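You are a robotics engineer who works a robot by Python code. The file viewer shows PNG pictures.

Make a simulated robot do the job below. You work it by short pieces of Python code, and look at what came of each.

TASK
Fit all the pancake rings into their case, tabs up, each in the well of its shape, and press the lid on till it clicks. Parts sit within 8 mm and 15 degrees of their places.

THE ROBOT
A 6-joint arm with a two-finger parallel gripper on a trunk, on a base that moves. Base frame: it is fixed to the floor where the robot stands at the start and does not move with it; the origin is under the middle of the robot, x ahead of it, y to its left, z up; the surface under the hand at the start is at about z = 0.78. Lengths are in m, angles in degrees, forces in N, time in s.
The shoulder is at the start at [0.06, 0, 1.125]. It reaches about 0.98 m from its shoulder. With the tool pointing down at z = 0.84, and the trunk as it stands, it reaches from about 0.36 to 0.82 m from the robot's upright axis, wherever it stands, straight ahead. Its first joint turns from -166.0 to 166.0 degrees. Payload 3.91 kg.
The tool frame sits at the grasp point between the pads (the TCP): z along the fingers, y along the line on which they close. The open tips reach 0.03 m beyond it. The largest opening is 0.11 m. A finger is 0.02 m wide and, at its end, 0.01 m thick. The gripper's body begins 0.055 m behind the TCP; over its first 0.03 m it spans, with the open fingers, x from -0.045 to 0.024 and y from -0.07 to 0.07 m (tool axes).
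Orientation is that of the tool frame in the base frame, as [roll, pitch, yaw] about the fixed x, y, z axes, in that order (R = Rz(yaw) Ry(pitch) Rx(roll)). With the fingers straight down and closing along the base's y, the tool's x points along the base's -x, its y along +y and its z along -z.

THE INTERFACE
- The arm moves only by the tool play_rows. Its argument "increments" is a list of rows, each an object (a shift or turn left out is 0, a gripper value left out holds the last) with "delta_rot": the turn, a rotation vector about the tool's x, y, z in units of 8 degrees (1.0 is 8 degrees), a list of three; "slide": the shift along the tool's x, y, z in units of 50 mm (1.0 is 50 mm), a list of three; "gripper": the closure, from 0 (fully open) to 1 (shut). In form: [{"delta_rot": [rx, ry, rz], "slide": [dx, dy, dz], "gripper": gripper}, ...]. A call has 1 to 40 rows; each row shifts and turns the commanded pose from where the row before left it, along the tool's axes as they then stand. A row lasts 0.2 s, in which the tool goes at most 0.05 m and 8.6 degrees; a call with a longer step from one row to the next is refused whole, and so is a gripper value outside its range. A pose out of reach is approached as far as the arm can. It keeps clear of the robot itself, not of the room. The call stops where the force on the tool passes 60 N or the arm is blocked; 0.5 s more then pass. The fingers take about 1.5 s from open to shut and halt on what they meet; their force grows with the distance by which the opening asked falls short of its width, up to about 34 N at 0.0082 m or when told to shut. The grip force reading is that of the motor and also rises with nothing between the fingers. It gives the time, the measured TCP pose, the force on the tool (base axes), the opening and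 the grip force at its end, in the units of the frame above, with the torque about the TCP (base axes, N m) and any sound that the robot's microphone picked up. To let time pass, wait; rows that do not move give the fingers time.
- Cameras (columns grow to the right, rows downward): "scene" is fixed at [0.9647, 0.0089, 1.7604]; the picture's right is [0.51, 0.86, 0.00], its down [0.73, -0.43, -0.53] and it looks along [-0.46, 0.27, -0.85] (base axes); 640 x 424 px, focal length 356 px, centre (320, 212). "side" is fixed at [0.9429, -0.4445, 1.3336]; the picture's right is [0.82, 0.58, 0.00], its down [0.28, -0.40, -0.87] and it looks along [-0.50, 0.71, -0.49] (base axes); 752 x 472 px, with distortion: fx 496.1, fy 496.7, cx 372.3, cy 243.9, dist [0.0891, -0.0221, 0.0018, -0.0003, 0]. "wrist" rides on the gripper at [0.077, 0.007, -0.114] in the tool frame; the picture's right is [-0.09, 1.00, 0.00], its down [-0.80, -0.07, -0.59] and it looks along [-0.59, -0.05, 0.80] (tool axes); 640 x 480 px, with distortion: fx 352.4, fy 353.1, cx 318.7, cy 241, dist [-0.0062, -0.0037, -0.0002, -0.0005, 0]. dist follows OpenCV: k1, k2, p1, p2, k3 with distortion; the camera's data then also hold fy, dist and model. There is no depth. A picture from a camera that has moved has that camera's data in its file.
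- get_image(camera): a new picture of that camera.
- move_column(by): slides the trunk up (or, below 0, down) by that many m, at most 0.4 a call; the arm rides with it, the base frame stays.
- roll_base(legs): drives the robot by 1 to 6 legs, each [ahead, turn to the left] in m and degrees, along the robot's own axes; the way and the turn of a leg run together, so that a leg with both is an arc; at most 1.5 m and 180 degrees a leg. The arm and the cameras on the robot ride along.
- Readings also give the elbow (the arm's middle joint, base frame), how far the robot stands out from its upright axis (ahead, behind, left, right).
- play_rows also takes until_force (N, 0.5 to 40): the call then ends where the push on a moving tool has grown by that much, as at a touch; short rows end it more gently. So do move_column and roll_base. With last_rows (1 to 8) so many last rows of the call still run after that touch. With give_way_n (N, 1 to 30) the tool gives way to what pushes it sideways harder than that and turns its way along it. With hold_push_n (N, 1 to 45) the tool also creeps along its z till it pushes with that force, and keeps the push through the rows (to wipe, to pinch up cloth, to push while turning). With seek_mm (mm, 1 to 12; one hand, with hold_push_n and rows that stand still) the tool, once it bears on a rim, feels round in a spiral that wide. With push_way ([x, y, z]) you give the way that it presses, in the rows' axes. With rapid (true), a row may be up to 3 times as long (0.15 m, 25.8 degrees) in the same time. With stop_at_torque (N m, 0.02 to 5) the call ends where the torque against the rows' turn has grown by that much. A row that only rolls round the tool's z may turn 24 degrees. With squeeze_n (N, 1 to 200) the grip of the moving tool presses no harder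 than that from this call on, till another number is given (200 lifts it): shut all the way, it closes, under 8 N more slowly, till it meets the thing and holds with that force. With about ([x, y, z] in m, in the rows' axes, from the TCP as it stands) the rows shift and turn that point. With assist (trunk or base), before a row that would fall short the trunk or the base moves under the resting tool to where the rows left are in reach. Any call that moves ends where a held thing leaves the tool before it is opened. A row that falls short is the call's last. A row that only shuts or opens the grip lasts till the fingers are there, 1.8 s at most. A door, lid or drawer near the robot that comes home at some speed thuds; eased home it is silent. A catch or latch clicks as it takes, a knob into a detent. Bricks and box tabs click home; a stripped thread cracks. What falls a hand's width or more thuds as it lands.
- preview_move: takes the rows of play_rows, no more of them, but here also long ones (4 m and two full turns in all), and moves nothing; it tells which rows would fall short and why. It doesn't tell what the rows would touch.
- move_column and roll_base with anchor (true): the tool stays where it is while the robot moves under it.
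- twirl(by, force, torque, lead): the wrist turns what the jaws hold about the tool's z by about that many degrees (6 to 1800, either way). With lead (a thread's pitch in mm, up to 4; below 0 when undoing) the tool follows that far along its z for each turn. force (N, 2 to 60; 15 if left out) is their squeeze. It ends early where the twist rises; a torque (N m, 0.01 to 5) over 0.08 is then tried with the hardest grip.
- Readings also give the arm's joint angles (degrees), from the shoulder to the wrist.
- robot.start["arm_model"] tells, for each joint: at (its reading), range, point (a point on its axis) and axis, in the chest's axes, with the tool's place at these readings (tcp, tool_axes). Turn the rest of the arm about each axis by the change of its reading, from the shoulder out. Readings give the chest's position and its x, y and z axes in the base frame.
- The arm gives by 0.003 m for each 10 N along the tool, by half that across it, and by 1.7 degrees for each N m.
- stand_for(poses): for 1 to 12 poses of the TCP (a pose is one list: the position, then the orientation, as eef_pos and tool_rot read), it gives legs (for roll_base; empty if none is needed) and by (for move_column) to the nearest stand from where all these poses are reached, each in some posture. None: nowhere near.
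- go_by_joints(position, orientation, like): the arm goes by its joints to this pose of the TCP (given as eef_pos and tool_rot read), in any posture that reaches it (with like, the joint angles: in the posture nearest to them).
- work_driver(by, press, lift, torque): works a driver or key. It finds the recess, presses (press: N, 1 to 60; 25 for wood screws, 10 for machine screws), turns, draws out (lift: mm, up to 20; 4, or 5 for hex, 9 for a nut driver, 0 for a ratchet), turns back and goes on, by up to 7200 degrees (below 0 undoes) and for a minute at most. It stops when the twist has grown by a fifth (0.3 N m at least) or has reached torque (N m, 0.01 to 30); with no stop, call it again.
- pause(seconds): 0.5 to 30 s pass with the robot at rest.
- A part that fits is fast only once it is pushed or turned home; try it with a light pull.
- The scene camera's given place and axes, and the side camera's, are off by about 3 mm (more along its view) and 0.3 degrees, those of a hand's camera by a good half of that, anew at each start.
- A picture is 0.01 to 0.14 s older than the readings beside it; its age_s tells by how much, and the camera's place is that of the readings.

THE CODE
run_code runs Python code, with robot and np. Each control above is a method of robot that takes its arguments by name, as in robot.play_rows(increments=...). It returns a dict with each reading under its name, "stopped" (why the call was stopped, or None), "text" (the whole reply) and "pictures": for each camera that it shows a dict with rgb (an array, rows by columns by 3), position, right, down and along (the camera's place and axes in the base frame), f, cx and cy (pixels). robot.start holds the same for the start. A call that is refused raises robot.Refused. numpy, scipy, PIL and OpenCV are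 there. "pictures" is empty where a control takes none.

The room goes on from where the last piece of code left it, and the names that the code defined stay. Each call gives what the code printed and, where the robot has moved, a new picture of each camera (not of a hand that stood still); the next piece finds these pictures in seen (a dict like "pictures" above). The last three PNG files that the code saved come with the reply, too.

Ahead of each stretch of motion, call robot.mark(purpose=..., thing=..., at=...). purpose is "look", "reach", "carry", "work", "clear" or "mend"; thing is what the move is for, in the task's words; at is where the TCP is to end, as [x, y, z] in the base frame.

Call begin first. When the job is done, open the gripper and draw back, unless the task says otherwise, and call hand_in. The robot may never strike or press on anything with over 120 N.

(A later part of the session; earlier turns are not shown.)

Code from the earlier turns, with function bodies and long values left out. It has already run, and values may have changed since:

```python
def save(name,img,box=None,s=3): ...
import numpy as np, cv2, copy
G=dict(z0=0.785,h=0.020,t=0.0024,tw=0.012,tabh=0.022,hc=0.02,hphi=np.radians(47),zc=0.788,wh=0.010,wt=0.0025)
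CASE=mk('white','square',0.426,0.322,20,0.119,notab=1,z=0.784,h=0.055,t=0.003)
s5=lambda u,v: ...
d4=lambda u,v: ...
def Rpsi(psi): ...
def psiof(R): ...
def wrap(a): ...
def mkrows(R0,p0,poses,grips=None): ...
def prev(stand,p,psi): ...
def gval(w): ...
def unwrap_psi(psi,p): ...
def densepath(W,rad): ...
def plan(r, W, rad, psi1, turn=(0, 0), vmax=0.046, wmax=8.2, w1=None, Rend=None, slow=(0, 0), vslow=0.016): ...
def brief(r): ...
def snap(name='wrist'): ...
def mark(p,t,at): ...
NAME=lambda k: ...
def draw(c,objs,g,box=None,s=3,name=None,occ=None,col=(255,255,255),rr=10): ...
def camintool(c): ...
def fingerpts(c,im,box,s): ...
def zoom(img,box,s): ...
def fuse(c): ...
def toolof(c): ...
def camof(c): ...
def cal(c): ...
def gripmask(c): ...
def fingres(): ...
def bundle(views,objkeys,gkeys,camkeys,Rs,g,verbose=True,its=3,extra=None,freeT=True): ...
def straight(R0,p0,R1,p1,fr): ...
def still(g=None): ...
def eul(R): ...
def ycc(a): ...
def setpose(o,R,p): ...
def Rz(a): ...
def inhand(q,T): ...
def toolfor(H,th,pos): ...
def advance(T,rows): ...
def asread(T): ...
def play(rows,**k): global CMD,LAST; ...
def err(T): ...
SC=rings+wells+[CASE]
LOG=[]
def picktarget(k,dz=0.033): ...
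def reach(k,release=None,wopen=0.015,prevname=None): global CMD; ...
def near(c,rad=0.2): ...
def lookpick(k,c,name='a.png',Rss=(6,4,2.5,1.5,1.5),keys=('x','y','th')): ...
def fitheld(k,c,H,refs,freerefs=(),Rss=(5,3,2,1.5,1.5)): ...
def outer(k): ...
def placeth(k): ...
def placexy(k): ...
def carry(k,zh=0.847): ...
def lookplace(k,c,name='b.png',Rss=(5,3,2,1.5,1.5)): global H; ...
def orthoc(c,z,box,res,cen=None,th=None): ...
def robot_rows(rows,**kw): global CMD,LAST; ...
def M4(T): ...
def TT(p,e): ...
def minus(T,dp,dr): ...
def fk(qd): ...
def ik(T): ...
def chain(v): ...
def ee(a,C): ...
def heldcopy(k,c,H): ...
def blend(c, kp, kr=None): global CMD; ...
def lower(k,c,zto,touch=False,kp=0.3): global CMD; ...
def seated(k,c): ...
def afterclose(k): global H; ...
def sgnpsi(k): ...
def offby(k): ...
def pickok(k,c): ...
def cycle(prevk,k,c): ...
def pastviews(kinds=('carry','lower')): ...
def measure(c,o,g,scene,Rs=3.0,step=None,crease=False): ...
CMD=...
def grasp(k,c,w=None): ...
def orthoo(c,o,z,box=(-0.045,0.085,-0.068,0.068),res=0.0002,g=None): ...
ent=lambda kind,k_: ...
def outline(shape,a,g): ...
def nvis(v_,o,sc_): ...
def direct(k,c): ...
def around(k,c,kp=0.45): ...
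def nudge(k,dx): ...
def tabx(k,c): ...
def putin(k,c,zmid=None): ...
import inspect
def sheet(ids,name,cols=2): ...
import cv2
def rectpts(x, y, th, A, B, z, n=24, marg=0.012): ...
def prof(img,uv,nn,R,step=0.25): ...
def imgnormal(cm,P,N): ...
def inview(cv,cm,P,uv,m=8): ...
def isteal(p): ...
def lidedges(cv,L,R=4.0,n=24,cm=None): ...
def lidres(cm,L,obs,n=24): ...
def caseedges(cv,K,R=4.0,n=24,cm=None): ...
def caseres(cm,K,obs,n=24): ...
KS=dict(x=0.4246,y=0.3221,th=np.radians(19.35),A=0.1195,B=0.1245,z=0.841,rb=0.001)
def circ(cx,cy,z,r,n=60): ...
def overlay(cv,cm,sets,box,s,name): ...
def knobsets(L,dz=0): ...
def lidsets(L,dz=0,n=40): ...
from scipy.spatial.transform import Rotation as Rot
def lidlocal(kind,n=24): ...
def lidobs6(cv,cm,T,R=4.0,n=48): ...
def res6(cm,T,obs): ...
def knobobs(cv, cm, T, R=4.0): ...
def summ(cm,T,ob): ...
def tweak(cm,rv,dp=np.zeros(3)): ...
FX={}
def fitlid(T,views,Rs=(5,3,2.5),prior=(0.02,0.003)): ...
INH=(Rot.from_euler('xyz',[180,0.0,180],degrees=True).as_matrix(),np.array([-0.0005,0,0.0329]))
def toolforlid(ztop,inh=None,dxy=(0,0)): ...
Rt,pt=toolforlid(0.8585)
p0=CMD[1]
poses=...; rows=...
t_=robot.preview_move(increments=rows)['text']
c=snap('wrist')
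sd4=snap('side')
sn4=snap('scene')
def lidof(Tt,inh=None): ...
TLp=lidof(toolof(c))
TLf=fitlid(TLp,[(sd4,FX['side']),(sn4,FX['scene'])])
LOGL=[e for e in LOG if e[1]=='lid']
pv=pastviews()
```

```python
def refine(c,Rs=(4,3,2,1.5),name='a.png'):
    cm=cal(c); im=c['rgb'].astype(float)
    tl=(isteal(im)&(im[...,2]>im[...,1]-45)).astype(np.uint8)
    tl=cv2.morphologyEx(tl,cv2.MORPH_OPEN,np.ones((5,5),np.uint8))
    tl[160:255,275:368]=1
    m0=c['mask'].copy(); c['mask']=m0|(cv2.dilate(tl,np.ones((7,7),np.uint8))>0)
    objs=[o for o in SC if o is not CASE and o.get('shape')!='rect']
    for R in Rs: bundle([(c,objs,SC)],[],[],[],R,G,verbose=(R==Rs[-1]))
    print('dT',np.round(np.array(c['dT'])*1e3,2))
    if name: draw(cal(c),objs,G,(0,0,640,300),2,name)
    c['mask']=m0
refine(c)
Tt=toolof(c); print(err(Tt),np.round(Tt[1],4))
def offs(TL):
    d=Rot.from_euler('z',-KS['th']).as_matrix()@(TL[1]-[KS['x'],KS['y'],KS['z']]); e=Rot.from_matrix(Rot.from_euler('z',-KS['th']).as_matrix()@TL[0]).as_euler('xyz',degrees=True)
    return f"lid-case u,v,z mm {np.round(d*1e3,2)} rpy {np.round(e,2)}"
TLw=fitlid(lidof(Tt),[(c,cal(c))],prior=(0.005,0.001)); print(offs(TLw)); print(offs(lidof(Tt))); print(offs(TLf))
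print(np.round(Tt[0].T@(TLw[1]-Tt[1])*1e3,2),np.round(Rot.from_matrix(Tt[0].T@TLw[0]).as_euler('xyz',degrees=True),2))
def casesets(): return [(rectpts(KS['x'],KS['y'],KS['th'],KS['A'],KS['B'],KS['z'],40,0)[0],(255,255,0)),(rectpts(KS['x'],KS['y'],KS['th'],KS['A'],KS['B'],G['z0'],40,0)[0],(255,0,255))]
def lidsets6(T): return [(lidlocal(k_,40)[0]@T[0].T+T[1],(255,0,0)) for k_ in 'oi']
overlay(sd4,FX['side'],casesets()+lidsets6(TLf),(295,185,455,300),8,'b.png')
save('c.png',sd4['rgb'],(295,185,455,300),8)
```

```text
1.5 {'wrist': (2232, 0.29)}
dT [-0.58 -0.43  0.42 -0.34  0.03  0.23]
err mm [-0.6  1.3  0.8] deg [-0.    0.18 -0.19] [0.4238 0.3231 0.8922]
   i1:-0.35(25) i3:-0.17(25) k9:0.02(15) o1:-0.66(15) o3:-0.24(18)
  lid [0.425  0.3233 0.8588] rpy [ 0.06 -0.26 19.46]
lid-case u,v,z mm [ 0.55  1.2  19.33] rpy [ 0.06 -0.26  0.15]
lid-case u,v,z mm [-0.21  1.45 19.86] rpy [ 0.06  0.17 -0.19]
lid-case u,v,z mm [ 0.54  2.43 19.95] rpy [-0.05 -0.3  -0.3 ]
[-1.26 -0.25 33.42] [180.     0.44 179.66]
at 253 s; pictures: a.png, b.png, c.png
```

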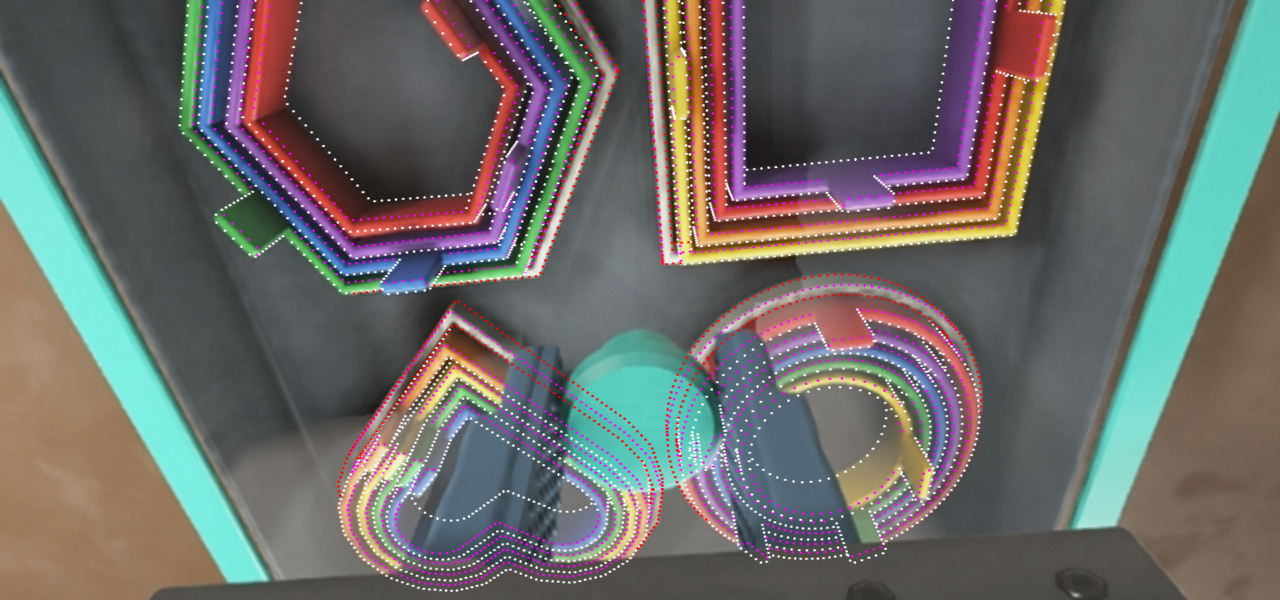

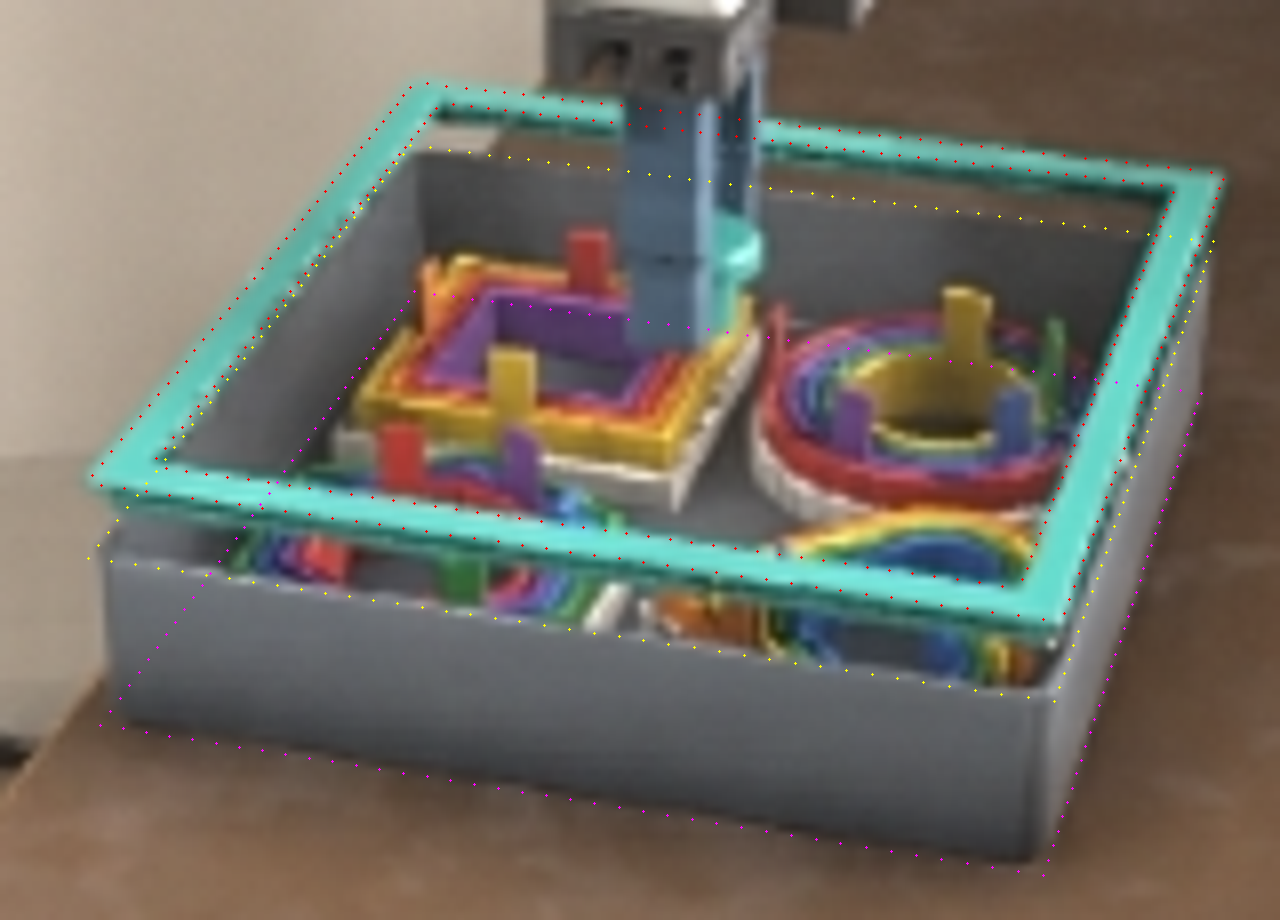

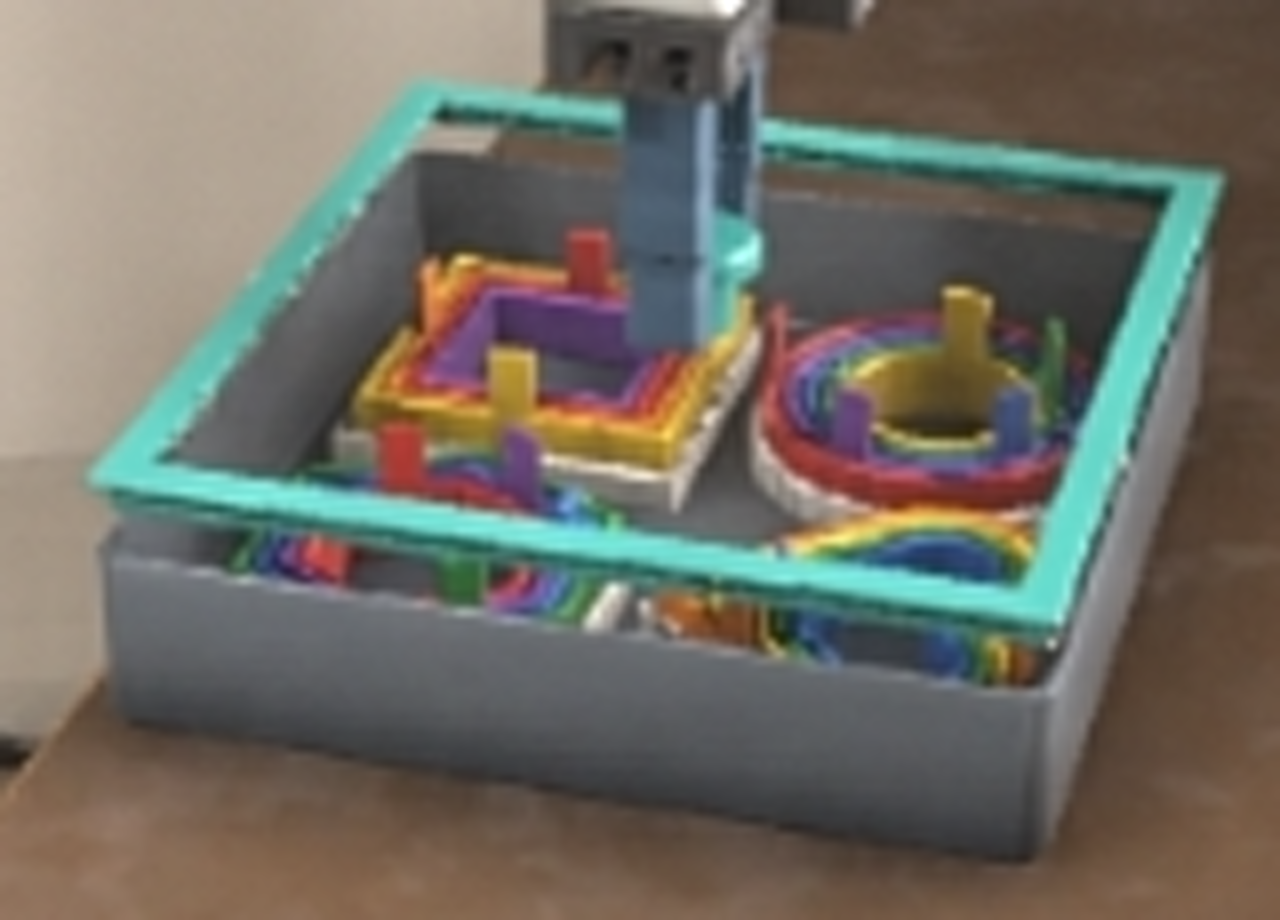

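```python
Rc=Rot.from_euler('z',KS['th']).as_matrix(); PC=np.array([KS['x'],KS['y'],KS['z']])
TLe=(Rc@Rot.from_euler('xyz',[0.03,-0.27,-0.02],degrees=True).as_matrix(),PC+Rc@np.array([0.0005,0.0014,0.0195]))
INH=(Tt[0].T@TLe[0],Tt[0].T@(TLe[1]-Tt[1]))
blend(c,0.5,0.4)
Rt,pt=toolforlid(0.8410)
print('shift',np.round((pt-CMD[1])*1e3,1))
fr=[(0.7,0.22),(1,0.42),(1,0.58),(1,0.70),(1,0.80),(1,0.90),(1,1.0)]
rows=mkrows(CMD[0],CMD[1],straight(CMD[0],CMD[1],Rt,pt,fr))
mark('carry','lid',pt); r=play(rows,until_force=5)
print(r['text'])
c=snap('wrist'); cm=cal(c); LOGL.append(('lower','lid',c,CMD)); refine(c,name=None); Tt=toolof(c); print(err(Tt),np.round(Tt[1],4))
sd5=snap('side'); sn5=snap('scene')
print(offs(lidof(Tt)))
TLw=fitlid(lidof(Tt),[(c,cal(c))],prior=(0.01,0.002)); print(offs(TLw))
TLf=fitlid(lidof(Tt),[(sd5,FX['side']),(sn5,FX['scene'])]); print(offs(TLf))
save('c.png',sd5['rgb'],(295,185,455,300),8)
```

```text
shift [ -0.2  -0.8 -17.6]
t 254.3 pos [0.4235, 0.3209, 0.88] rot [179.8, -0.2, -160.8] F [0.2, 0.4, -2.7] w 0.0334 gf 34.7 stopped stopped in row 6: the force on the tool changed by as much as was asked; the commanded pose now lies on the row's line, as far along as the tool got J7 -1.2 []
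t: 254.3
eef_pos: [0.4235, 0.3209, 0.88]
tool_rot: [179.8, -0.2, -160.8]
ft_force: [0.2, 0.4, -2.7]
ft_torque: [0.0, -0.03, -0.03]
width: 0.0334
grip_force: 34.7
joint angles: [72.7, 37.5, 0.0, 122.6, 0.2, 20.1, -1.2]
elbow: [0.2715, 0.2733, 1.4199]
joints allow a turn about the tool's z of: [170.0, -170.0]
trunk travel left (down, up): [-0.55, 0.06]
robot x, y, heading: [0.0151, 0.1288, 90.6]
stands out: [0.26, 0.26, 0.264, 0.47]
chest position: [0.0112, 0.1265, 1.1238]
chest axes: [[-0.0139, 0.9999, 0.0], [-0.9999, -0.0139, 0.0001], [0.0001, 0.0, 1.0]]
stopped in row 6: the force on the tool changed by as much as was asked; the commanded pose now lies on the row's line, as far along as the tool got
1.5 {'wrist': (2145, 0.31)}
dT [ 0.11  0.27 -0.52 -0.33 -0.61 -0.21]
err mm [-0.1 -0.1  5.7] deg [ 0.13 -0.29 -0.02] [0.4238 0.3217 0.88  ]
lid-case u,v,z mm [0.02 0.   7.22] rpy [ 0.02 -0.31 -0.02]
   i1:-0.36(24) i3:-0.13(25) k9:-0.02(15) o1:-0.37(18) o3:-0.18(18)
  lid [0.4247 0.322  0.8467] rpy [-0.   -0.15 19.33]
lid-case u,v,z mm [-0.18  0.03  7.23] rpy [-0.   -0.15  0.02]
   i0:-0.21(48) i1:-0.34(39) i2:-0.06(48) i3:-0.25(48) o0:-0.09(44) o1:-0.21(40) o2:-0.17(48) o3:-0.20(48)
   i0:-0.12(48) i1:-0.04(29) i2:-0.16(38) i3:0.01(48) o0:-0.47(48) o1:-0.17(29) o2:-0.09(37) o3:-0.00(48)
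  lid [0.4245 0.3232 0.8467] rpy [-0.02 -0.1  19.02]
lid-case u,v,z mm [0.06 1.28 7.24] rpy [-0.02 -0.1  -0.29]
at 254 s; pictures: scene, wrist, side, c.png
```

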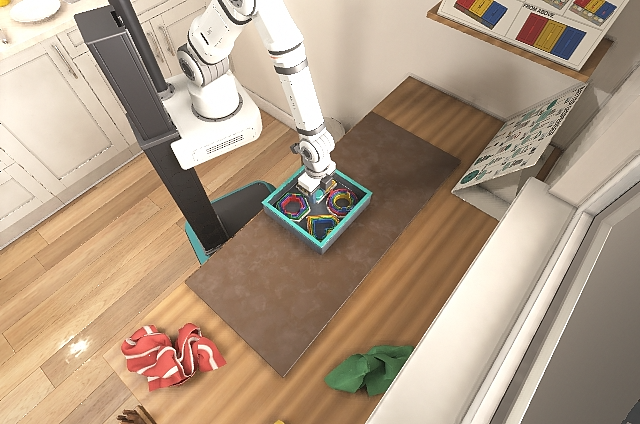

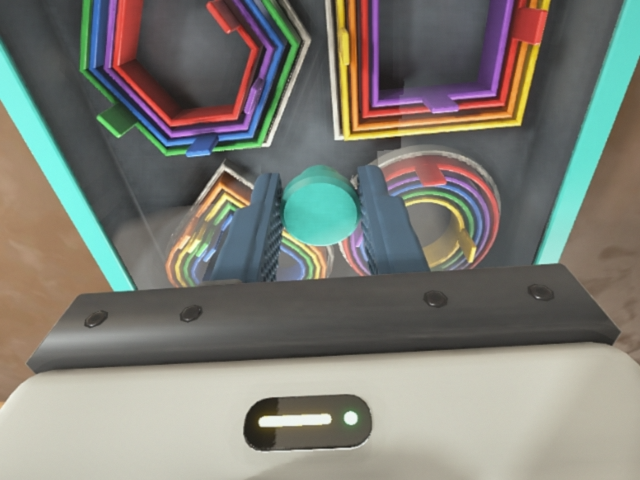

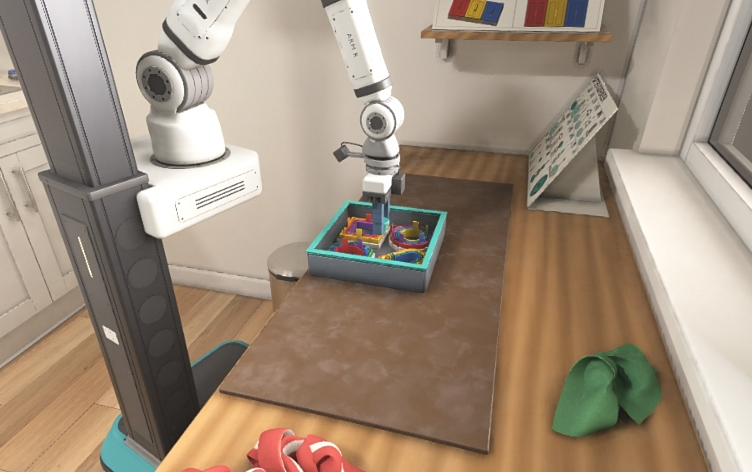

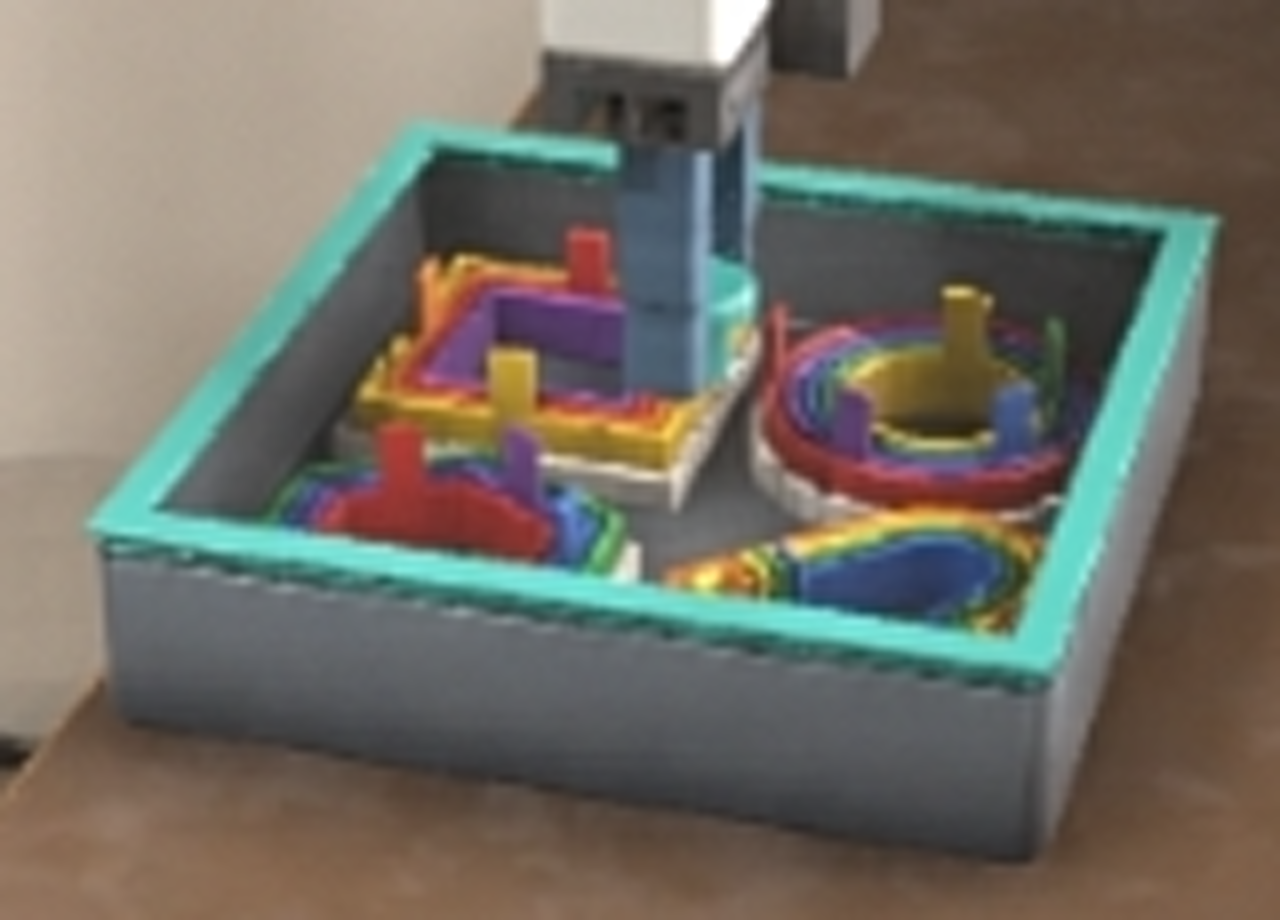

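```python
mark('work','lid',[Tt[1][0],Tt[1][1],Tt[1][2]-0.0045])
r=robot.play_rows(increments=[{'slide':[0,0,0]} for _ in range(6)],hold_push_n=30); LAST=r
print(r['text'])
c=snap('wrist'); cm=cal(c); LOGL.append(('press','lid',c,CMD)); refine(c,name=None); Tt=toolof(c); print(np.round(Tt[1],4))
sd6=snap('side'); sn6=snap('scene')
print(offs(lidof(Tt)))
TLw=fitlid(lidof(Tt),[(c,cal(c))],prior=(0.01,0.003)); print(offs(TLw))
TLf=fitlid(TLw,[(sd6,FX['side']),(sn6,FX['scene'])]); print(offs(TLf))
save('c.png',sd6['rgb'],(295,185,455,300),8)
```

```text
t: 255.7
eef_pos: [0.4232, 0.3217, 0.8778]
tool_rot: [179.9, -0.3, -160.9]
ft_force: [-3.0, -0.4, 26.9]
mean force: [-2.38, 0.11, 20.49]
ft_torque: [-0.29, -0.13, -0.06]
width: 0.0334
grip_force: 33.4
joint angles: [72.8, 37.9, 0.0, 122.1, 0.4, 20.4, -1.4]
elbow: [0.2743, 0.2739, 1.4186]
joints allow a turn about the tool's z of: [170.0, -170.0]
trunk travel left (down, up): [-0.55, 0.06]
robot x, y, heading: [0.0151, 0.1288, 90.6]
stands out: [0.26, 0.26, 0.267, 0.471]
chest position: [0.011, 0.1265, 1.1252]
chest axes: [[-0.0139, 0.9999, 0.0006], [-0.9999, -0.0139, -0.0015], [-0.0015, -0.0007, 1.0]]
heard: snap
1.5 {'wrist': (2169, 0.31)}
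dT [ 0.51 -0.44  0.82 -0.19 -0.19 -0.12]
[0.424  0.3218 0.8786]
lid-case u,v,z mm [0.13 0.07 5.81] rpy [ 0.04 -0.15 -0.04]
   i1:-0.43(21) i3:-0.13(25) k9:-0.00(15) o1:-0.53(18) o3:-0.22(18)
  lid [0.425  0.322  0.8454] rpy [-0.1  -0.38 19.47]
lid-case u,v,z mm [0.08 0.01 5.9 ] rpy [-0.1  -0.38  0.15]
   i0:-0.26(48) i1:-0.37(39) i2:-0.04(48) i3:-0.24(48) o0:-0.20(45) o1:-0.20(40) o2:-0.02(48) o3:-0.20(48)
   i0:-0.15(48) i1:0.10(29) i2:0.03(38) i3:-0.10(48) o0:-0.39(48) o1:-0.22(29) o2:-0.08(37) o3:-0.22(48)
  lid [0.425  0.3228 0.8458] rpy [-0.05 -0.08 19.13]
lid-case u,v,z mm [0.4  0.71 6.29] rpy [-0.05 -0.08 -0.18]
at 256 s; pictures: scene, wrist, side, c.png
```

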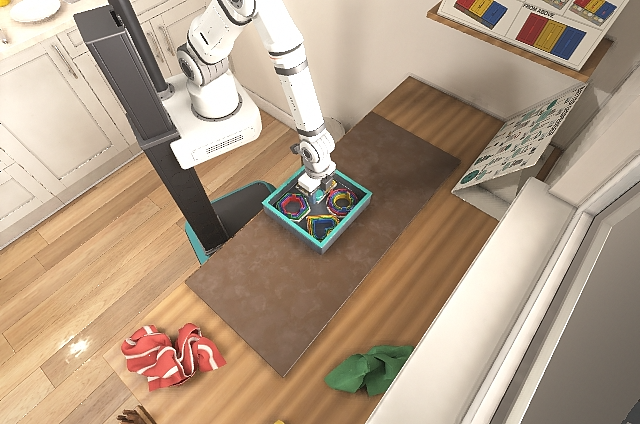

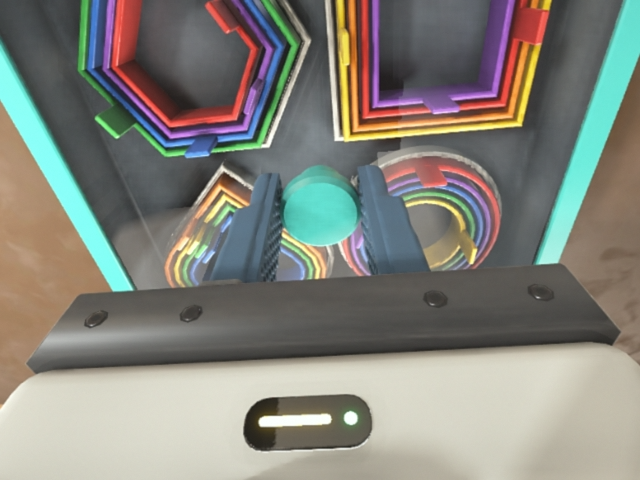

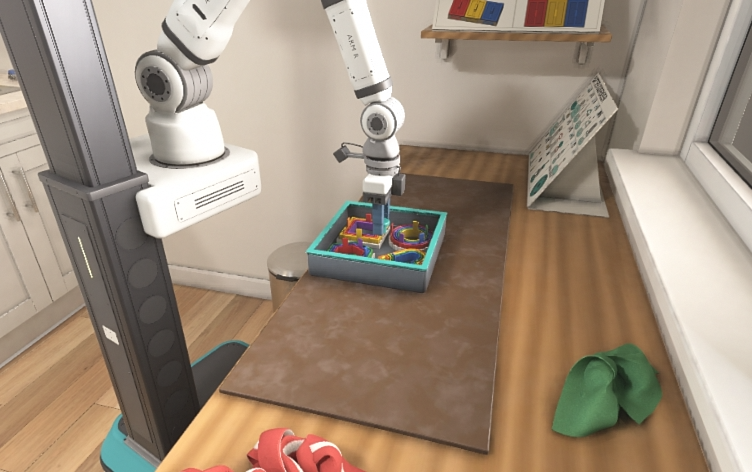

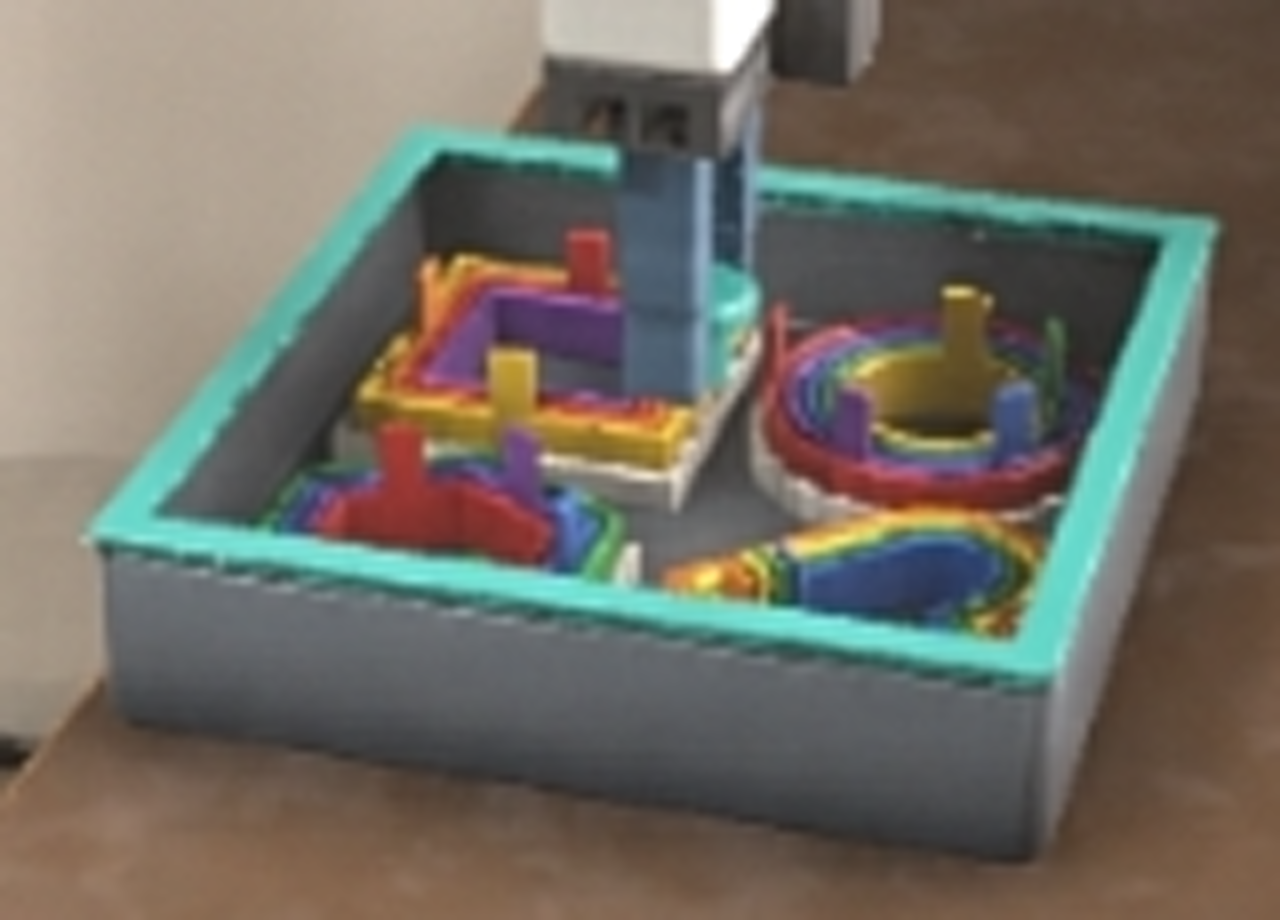

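```python
mark('work','lid',list(Tt[1]))
rows=[{'slide':[0,0,-d/50.]} for d in (3.0,3.0,2.0,1.0,0.6)]+[{'slide':[0,0,0]} for _ in range(3)]
r=robot.play_rows(increments=rows); LAST=r
print(r['text'])
c=snap('wrist'); cm=cal(c); LOGL.append(('pull','lid',c,CMD)); refine(c,name=None); Tt=toolof(c); print(np.round(Tt[1],4))
sd7=snap('side'); sn7=snap('scene')
print(offs(lidof(Tt)))
TLw=fitlid(lidof(Tt),[(c,cal(c))],prior=(0.01,0.003)); print(offs(TLw))
TLf=fitlid(TLw,[(sd7,FX['side']),(sn7,FX['scene'])]); print(offs(TLf))
save('c.png',sd7['rgb'],(295,185,455,300),8)
```

```text
t: 257.4
eef_pos: [0.4232, 0.3216, 0.8777]
tool_rot: [179.9, -0.3, -160.9]
ft_force: [-0.8, 0.9, 3.2]
mean force: [-0.49, -0.29, 3.11]
ft_torque: [0.71, 0.21, 0.14]
width: 0.0335
grip_force: 33.5
joint angles: [72.8, 37.8, 0.0, 122.4, 0.3, 20.3, -1.4]
elbow: [0.2701, 0.2723, 1.4196]
joints allow a turn about the tool's z of: [170.0, -170.0]
trunk travel left (down, up): [-0.55, 0.06]
robot x, y, heading: [0.0151, 0.1288, 90.6]
stands out: [0.26, 0.26, 0.265, 0.471]
chest position: [0.0108, 0.1273, 1.1254]
chest axes: [[-0.0139, 0.9999, 0.0001], [-0.9999, -0.0139, -0.0002], [-0.0002, -0.0001, 1.0]]
1.5 {'wrist': (2166, 0.3)}
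dT [ 0.5  -0.37  0.79 -0.06 -0.26 -0.15]
[0.424  0.3218 0.8784]
lid-case u,v,z mm [0.09 0.08 5.69] rpy [ 0.02 -0.16 -0.06]
   i1:-0.39(21) i3:-0.13(25) k9:0.00(15) o1:-0.68(16) o3:-0.21(17)
  lid [0.425  0.3221 0.8453] rpy [-0.14 -0.4  19.48]
lid-case u,v,z mm [0.17 0.03 5.81] rpy [-0.14 -0.4   0.17]
   i0:-0.25(48) i1:-0.37(38) i2:-0.06(48) i3:-0.23(48) o0:-0.17(44) o1:-0.19(40) o2:-0.02(48) o3:-0.19(48)
   i0:-0.16(48) i1:0.08(29) i2:0.01(38) i3:-0.08(48) o0:-0.40(48) o1:-0.23(29) o2:-0.10(37) o3:-0.21(48)
  lid [0.4251 0.3228 0.8458] rpy [-0.04 -0.09 19.11]
lid-case u,v,z mm [0.43 0.68 6.3 ] rpy [-0.04 -0.09 -0.2 ]
at 257 s; pictures: scene, wrist, side, c.png
```

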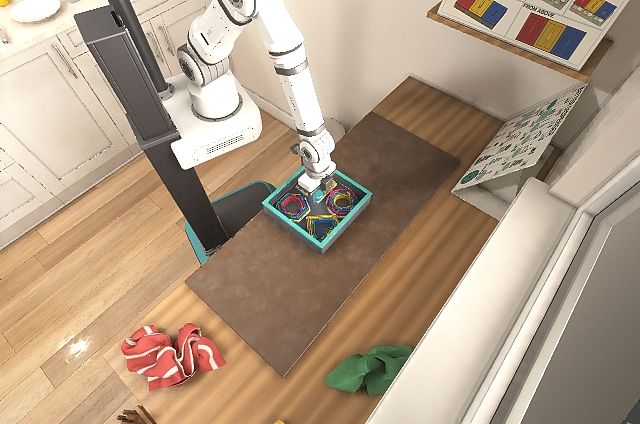

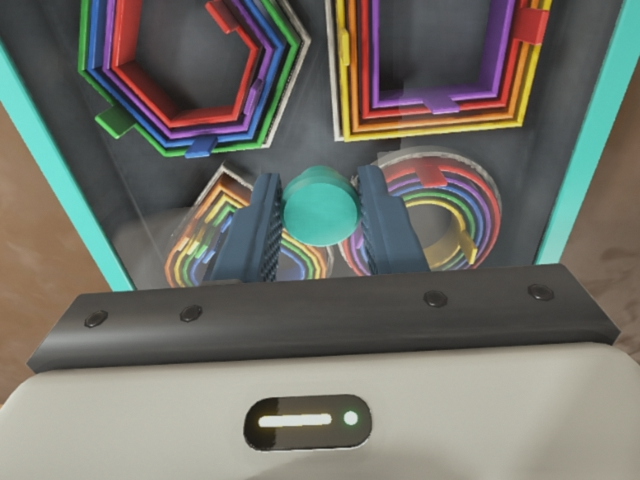

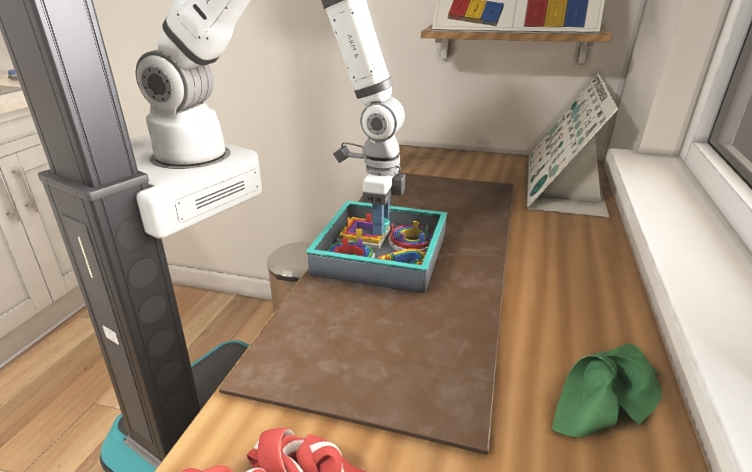

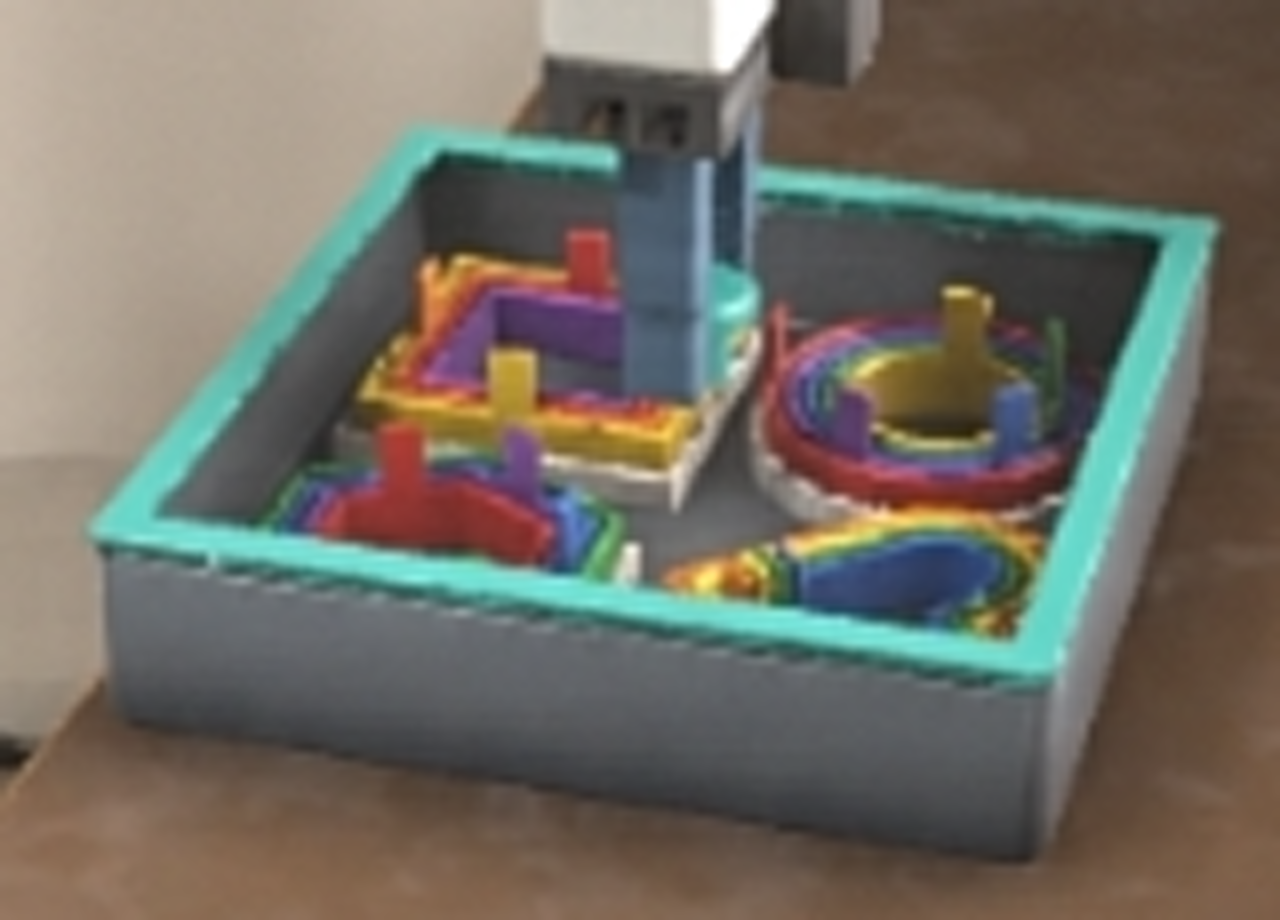

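```python
rows=[{'slide':[0,0,-d/50.]} for d in (1.5,1.2,0.8)]+[{'slide':[0,0,0]} for _ in range(3)]
r=robot.play_rows(increments=rows); LAST=r
print(r['text'])
c=snap('wrist'); cm=cal(c); LOGL.append(('pull','lid',c,CMD)); refine(c,name=None); Tt=toolof(c); print(np.round(Tt[1],4))
sd8=snap('side'); sn8=snap('scene')
print(offs(lidof(Tt)))
TLw=fitlid(lidof(Tt),[(c,cal(c))],prior=(0.01,0.003)); print(offs(TLw))
TLf=fitlid(TLw,[(sd8,FX['side']),(sn8,FX['scene'])]); print(offs(TLf))
save('c.png',sd8['rgb'],(295,185,455,300),8)
```

```text
t: 258.7
eef_pos: [0.4233, 0.322, 0.8782]
tool_rot: [179.9, -0.4, -160.9]
ft_force: [-1.6, -1.4, -6.7]
mean force: [-0.99, -1.66, -7.68]
ft_torque: [0.67, 0.24, 0.14]
width: 0.0335
grip_force: 34.0
joint angles: [72.7, 37.7, 0.0, 122.3, 0.3, 20.5, -1.3]
elbow: [0.272, 0.272, 1.4202]
joints allow a turn about the tool's z of: [170.0, -170.0]
trunk travel left (down, up): [-0.55, 0.06]
robot x, y, heading: [0.0151, 0.1288, 90.6]
stands out: [0.26, 0.26, 0.264, 0.471]
chest position: [0.0113, 0.1275, 1.1253]
chest axes: [[-0.0139, 0.9999, -0.0001], [-0.9999, -0.0139, 0.0003], [0.0003, 0.0001, 1.0]]
1.5 {'wrist': (2163, 0.32)}
dT [ 0.66 -0.24  0.55  0.02 -0.32 -0.37]
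[0.4238 0.3217 0.879 ]
lid-case u,v,z mm [-0.15  0.07  6.29] rpy [ 0.   -0.   -0.06]
   i1:-0.33(24) i3:-0.13(25) k9:0.00(15) o1:-0.59(16) o3:-0.18(19)
  lid [0.425  0.322  0.8454] rpy [-0.12 -0.4  19.49]
lid-case u,v,z mm [0.11 0.   5.87] rpy [-0.12 -0.4   0.18]
   i0:-0.25(48) i1:-0.36(39) i2:-0.05(48) i3:-0.25(48) o0:-0.19(44) o1:-0.22(40) o2:-0.04(48) o3:-0.19(48)
   i0:-0.16(48) i1:0.04(29) i2:-0.04(38) i3:-0.10(48) o0:-0.39(48) o1:-0.21(29) o2:-0.07(37) o3:-0.20(48)
  lid [0.4252 0.3232 0.8457] rpy [-0.04 -0.08 19.13]
lid-case u,v,z mm [0.72 1.06 6.2 ] rpy [-0.04 -0.08 -0.19]
at 259 s; pictures: scene, wrist, side, c.png
```

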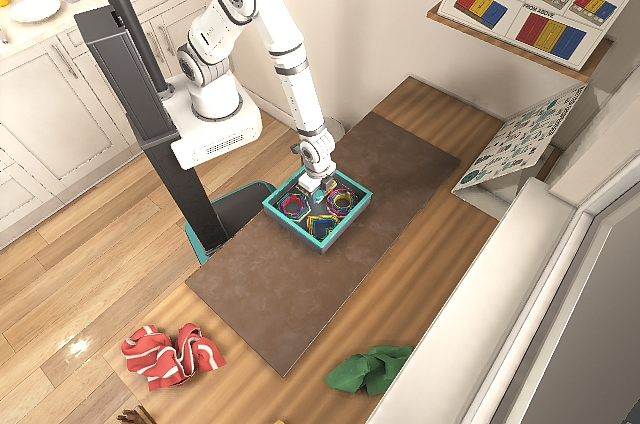

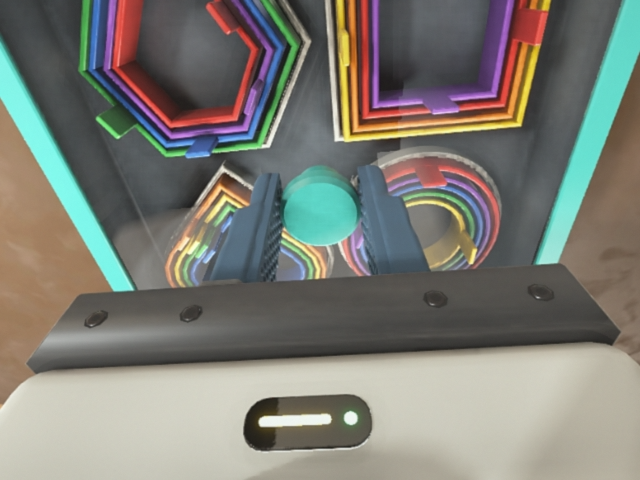

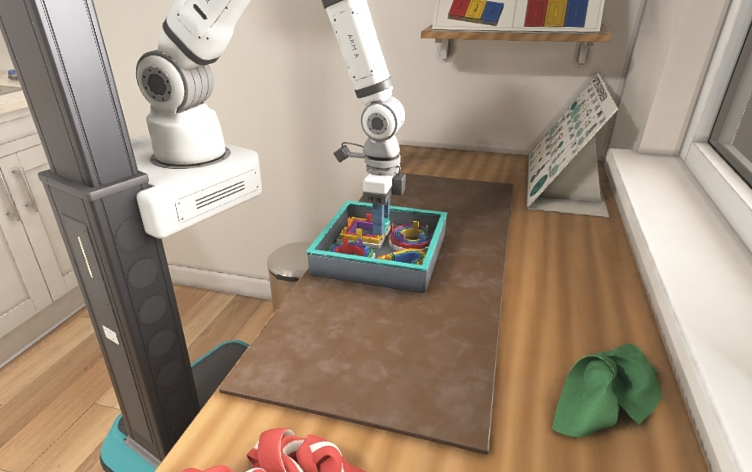

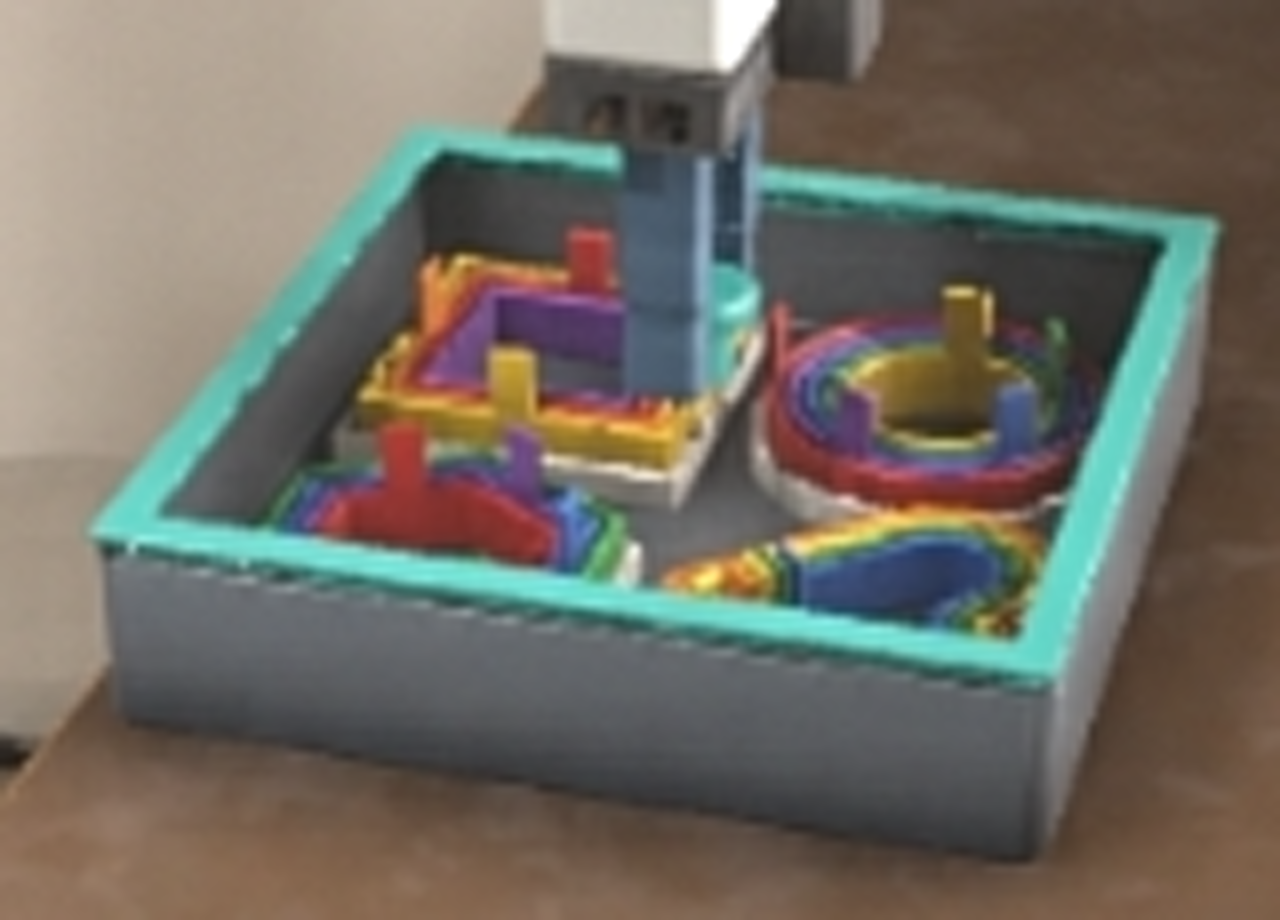

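```python
p=np.array(r['eef_pos'])
mark('clear','lid',[p[0],p[1],p[2]+0.125])
rows=[{'slide':[0,0,2.0/50]},{'slide':[0,0,0],'gripper':gval(0.052)}]+[{'slide':[0,0,-d/50.],'gripper':g} for d,g in ((12,gval(0.052)),(28,0.0),(38,0.0),(32,0.0),(15,0.0))]
r=robot.play_rows(increments=rows); LAST=r
print(r['text'])
c=snap('wrist'); cm=cal(c); sd9=snap('side'); sn9=snap('scene')
TLf=fitlid(TLf,[(sd9,FX['side']),(sn9,FX['scene'])]); print(offs(TLf))
save('b.png',c['rgb'],(0,0,640,300),2)
save('c.png',sd9['rgb'],(295,185,455,300),8)
```

```text
t: 260.9
eef_pos: [0.4275, 0.3225, 1.0043]
tool_rot: [180.0, -0.3, -160.9]
ft_force: [-0.4, 0.0, 0.4]
ft_torque: [-0.02, -0.02, 0.0]
width: 0.1097
grip_force: 0.0
joint angles: [72.8, 22.1, 0.0, 120.8, 0.2, 37.4, -1.3]
elbow: [0.1894, 0.2429, 1.4808]
joints allow a turn about the tool's z of: [170.0, -170.0]
trunk travel left (down, up): [-0.55, 0.06]
robot x, y, heading: [0.0151, 0.1288, 90.6]
stands out: [0.26, 0.26, 0.265, 0.475]
chest position: [0.0108, 0.1273, 1.1253]
chest axes: [[-0.0139, 0.9999, 0.0001], [-0.9999, -0.0139, -0.0002], [-0.0002, -0.0001, 1.0]]
   i0:-0.27(48) i1:-0.37(48) i2:-0.15(48) i3:-0.24(48) o0:-0.15(45) o1:-0.22(48) o2:-0.15(48) o3:-0.19(48)
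   i0:-0.18(48) i1:-0.01(44) i2:-0.16(34) i3:-0.05(48) o0:-0.38(48) o1:-0.23(43) o2:-0.13(35) o3:-0.25(48)
  lid [0.4253 0.3235 0.8456] rpy [-0.04 -0.09 19.14]
lid-case u,v,z mm [0.9  1.28 6.12] rpy [-0.04 -0.09 -0.17]
at 261 s; pictures: scene, wrist, side, b.png, c.png
```

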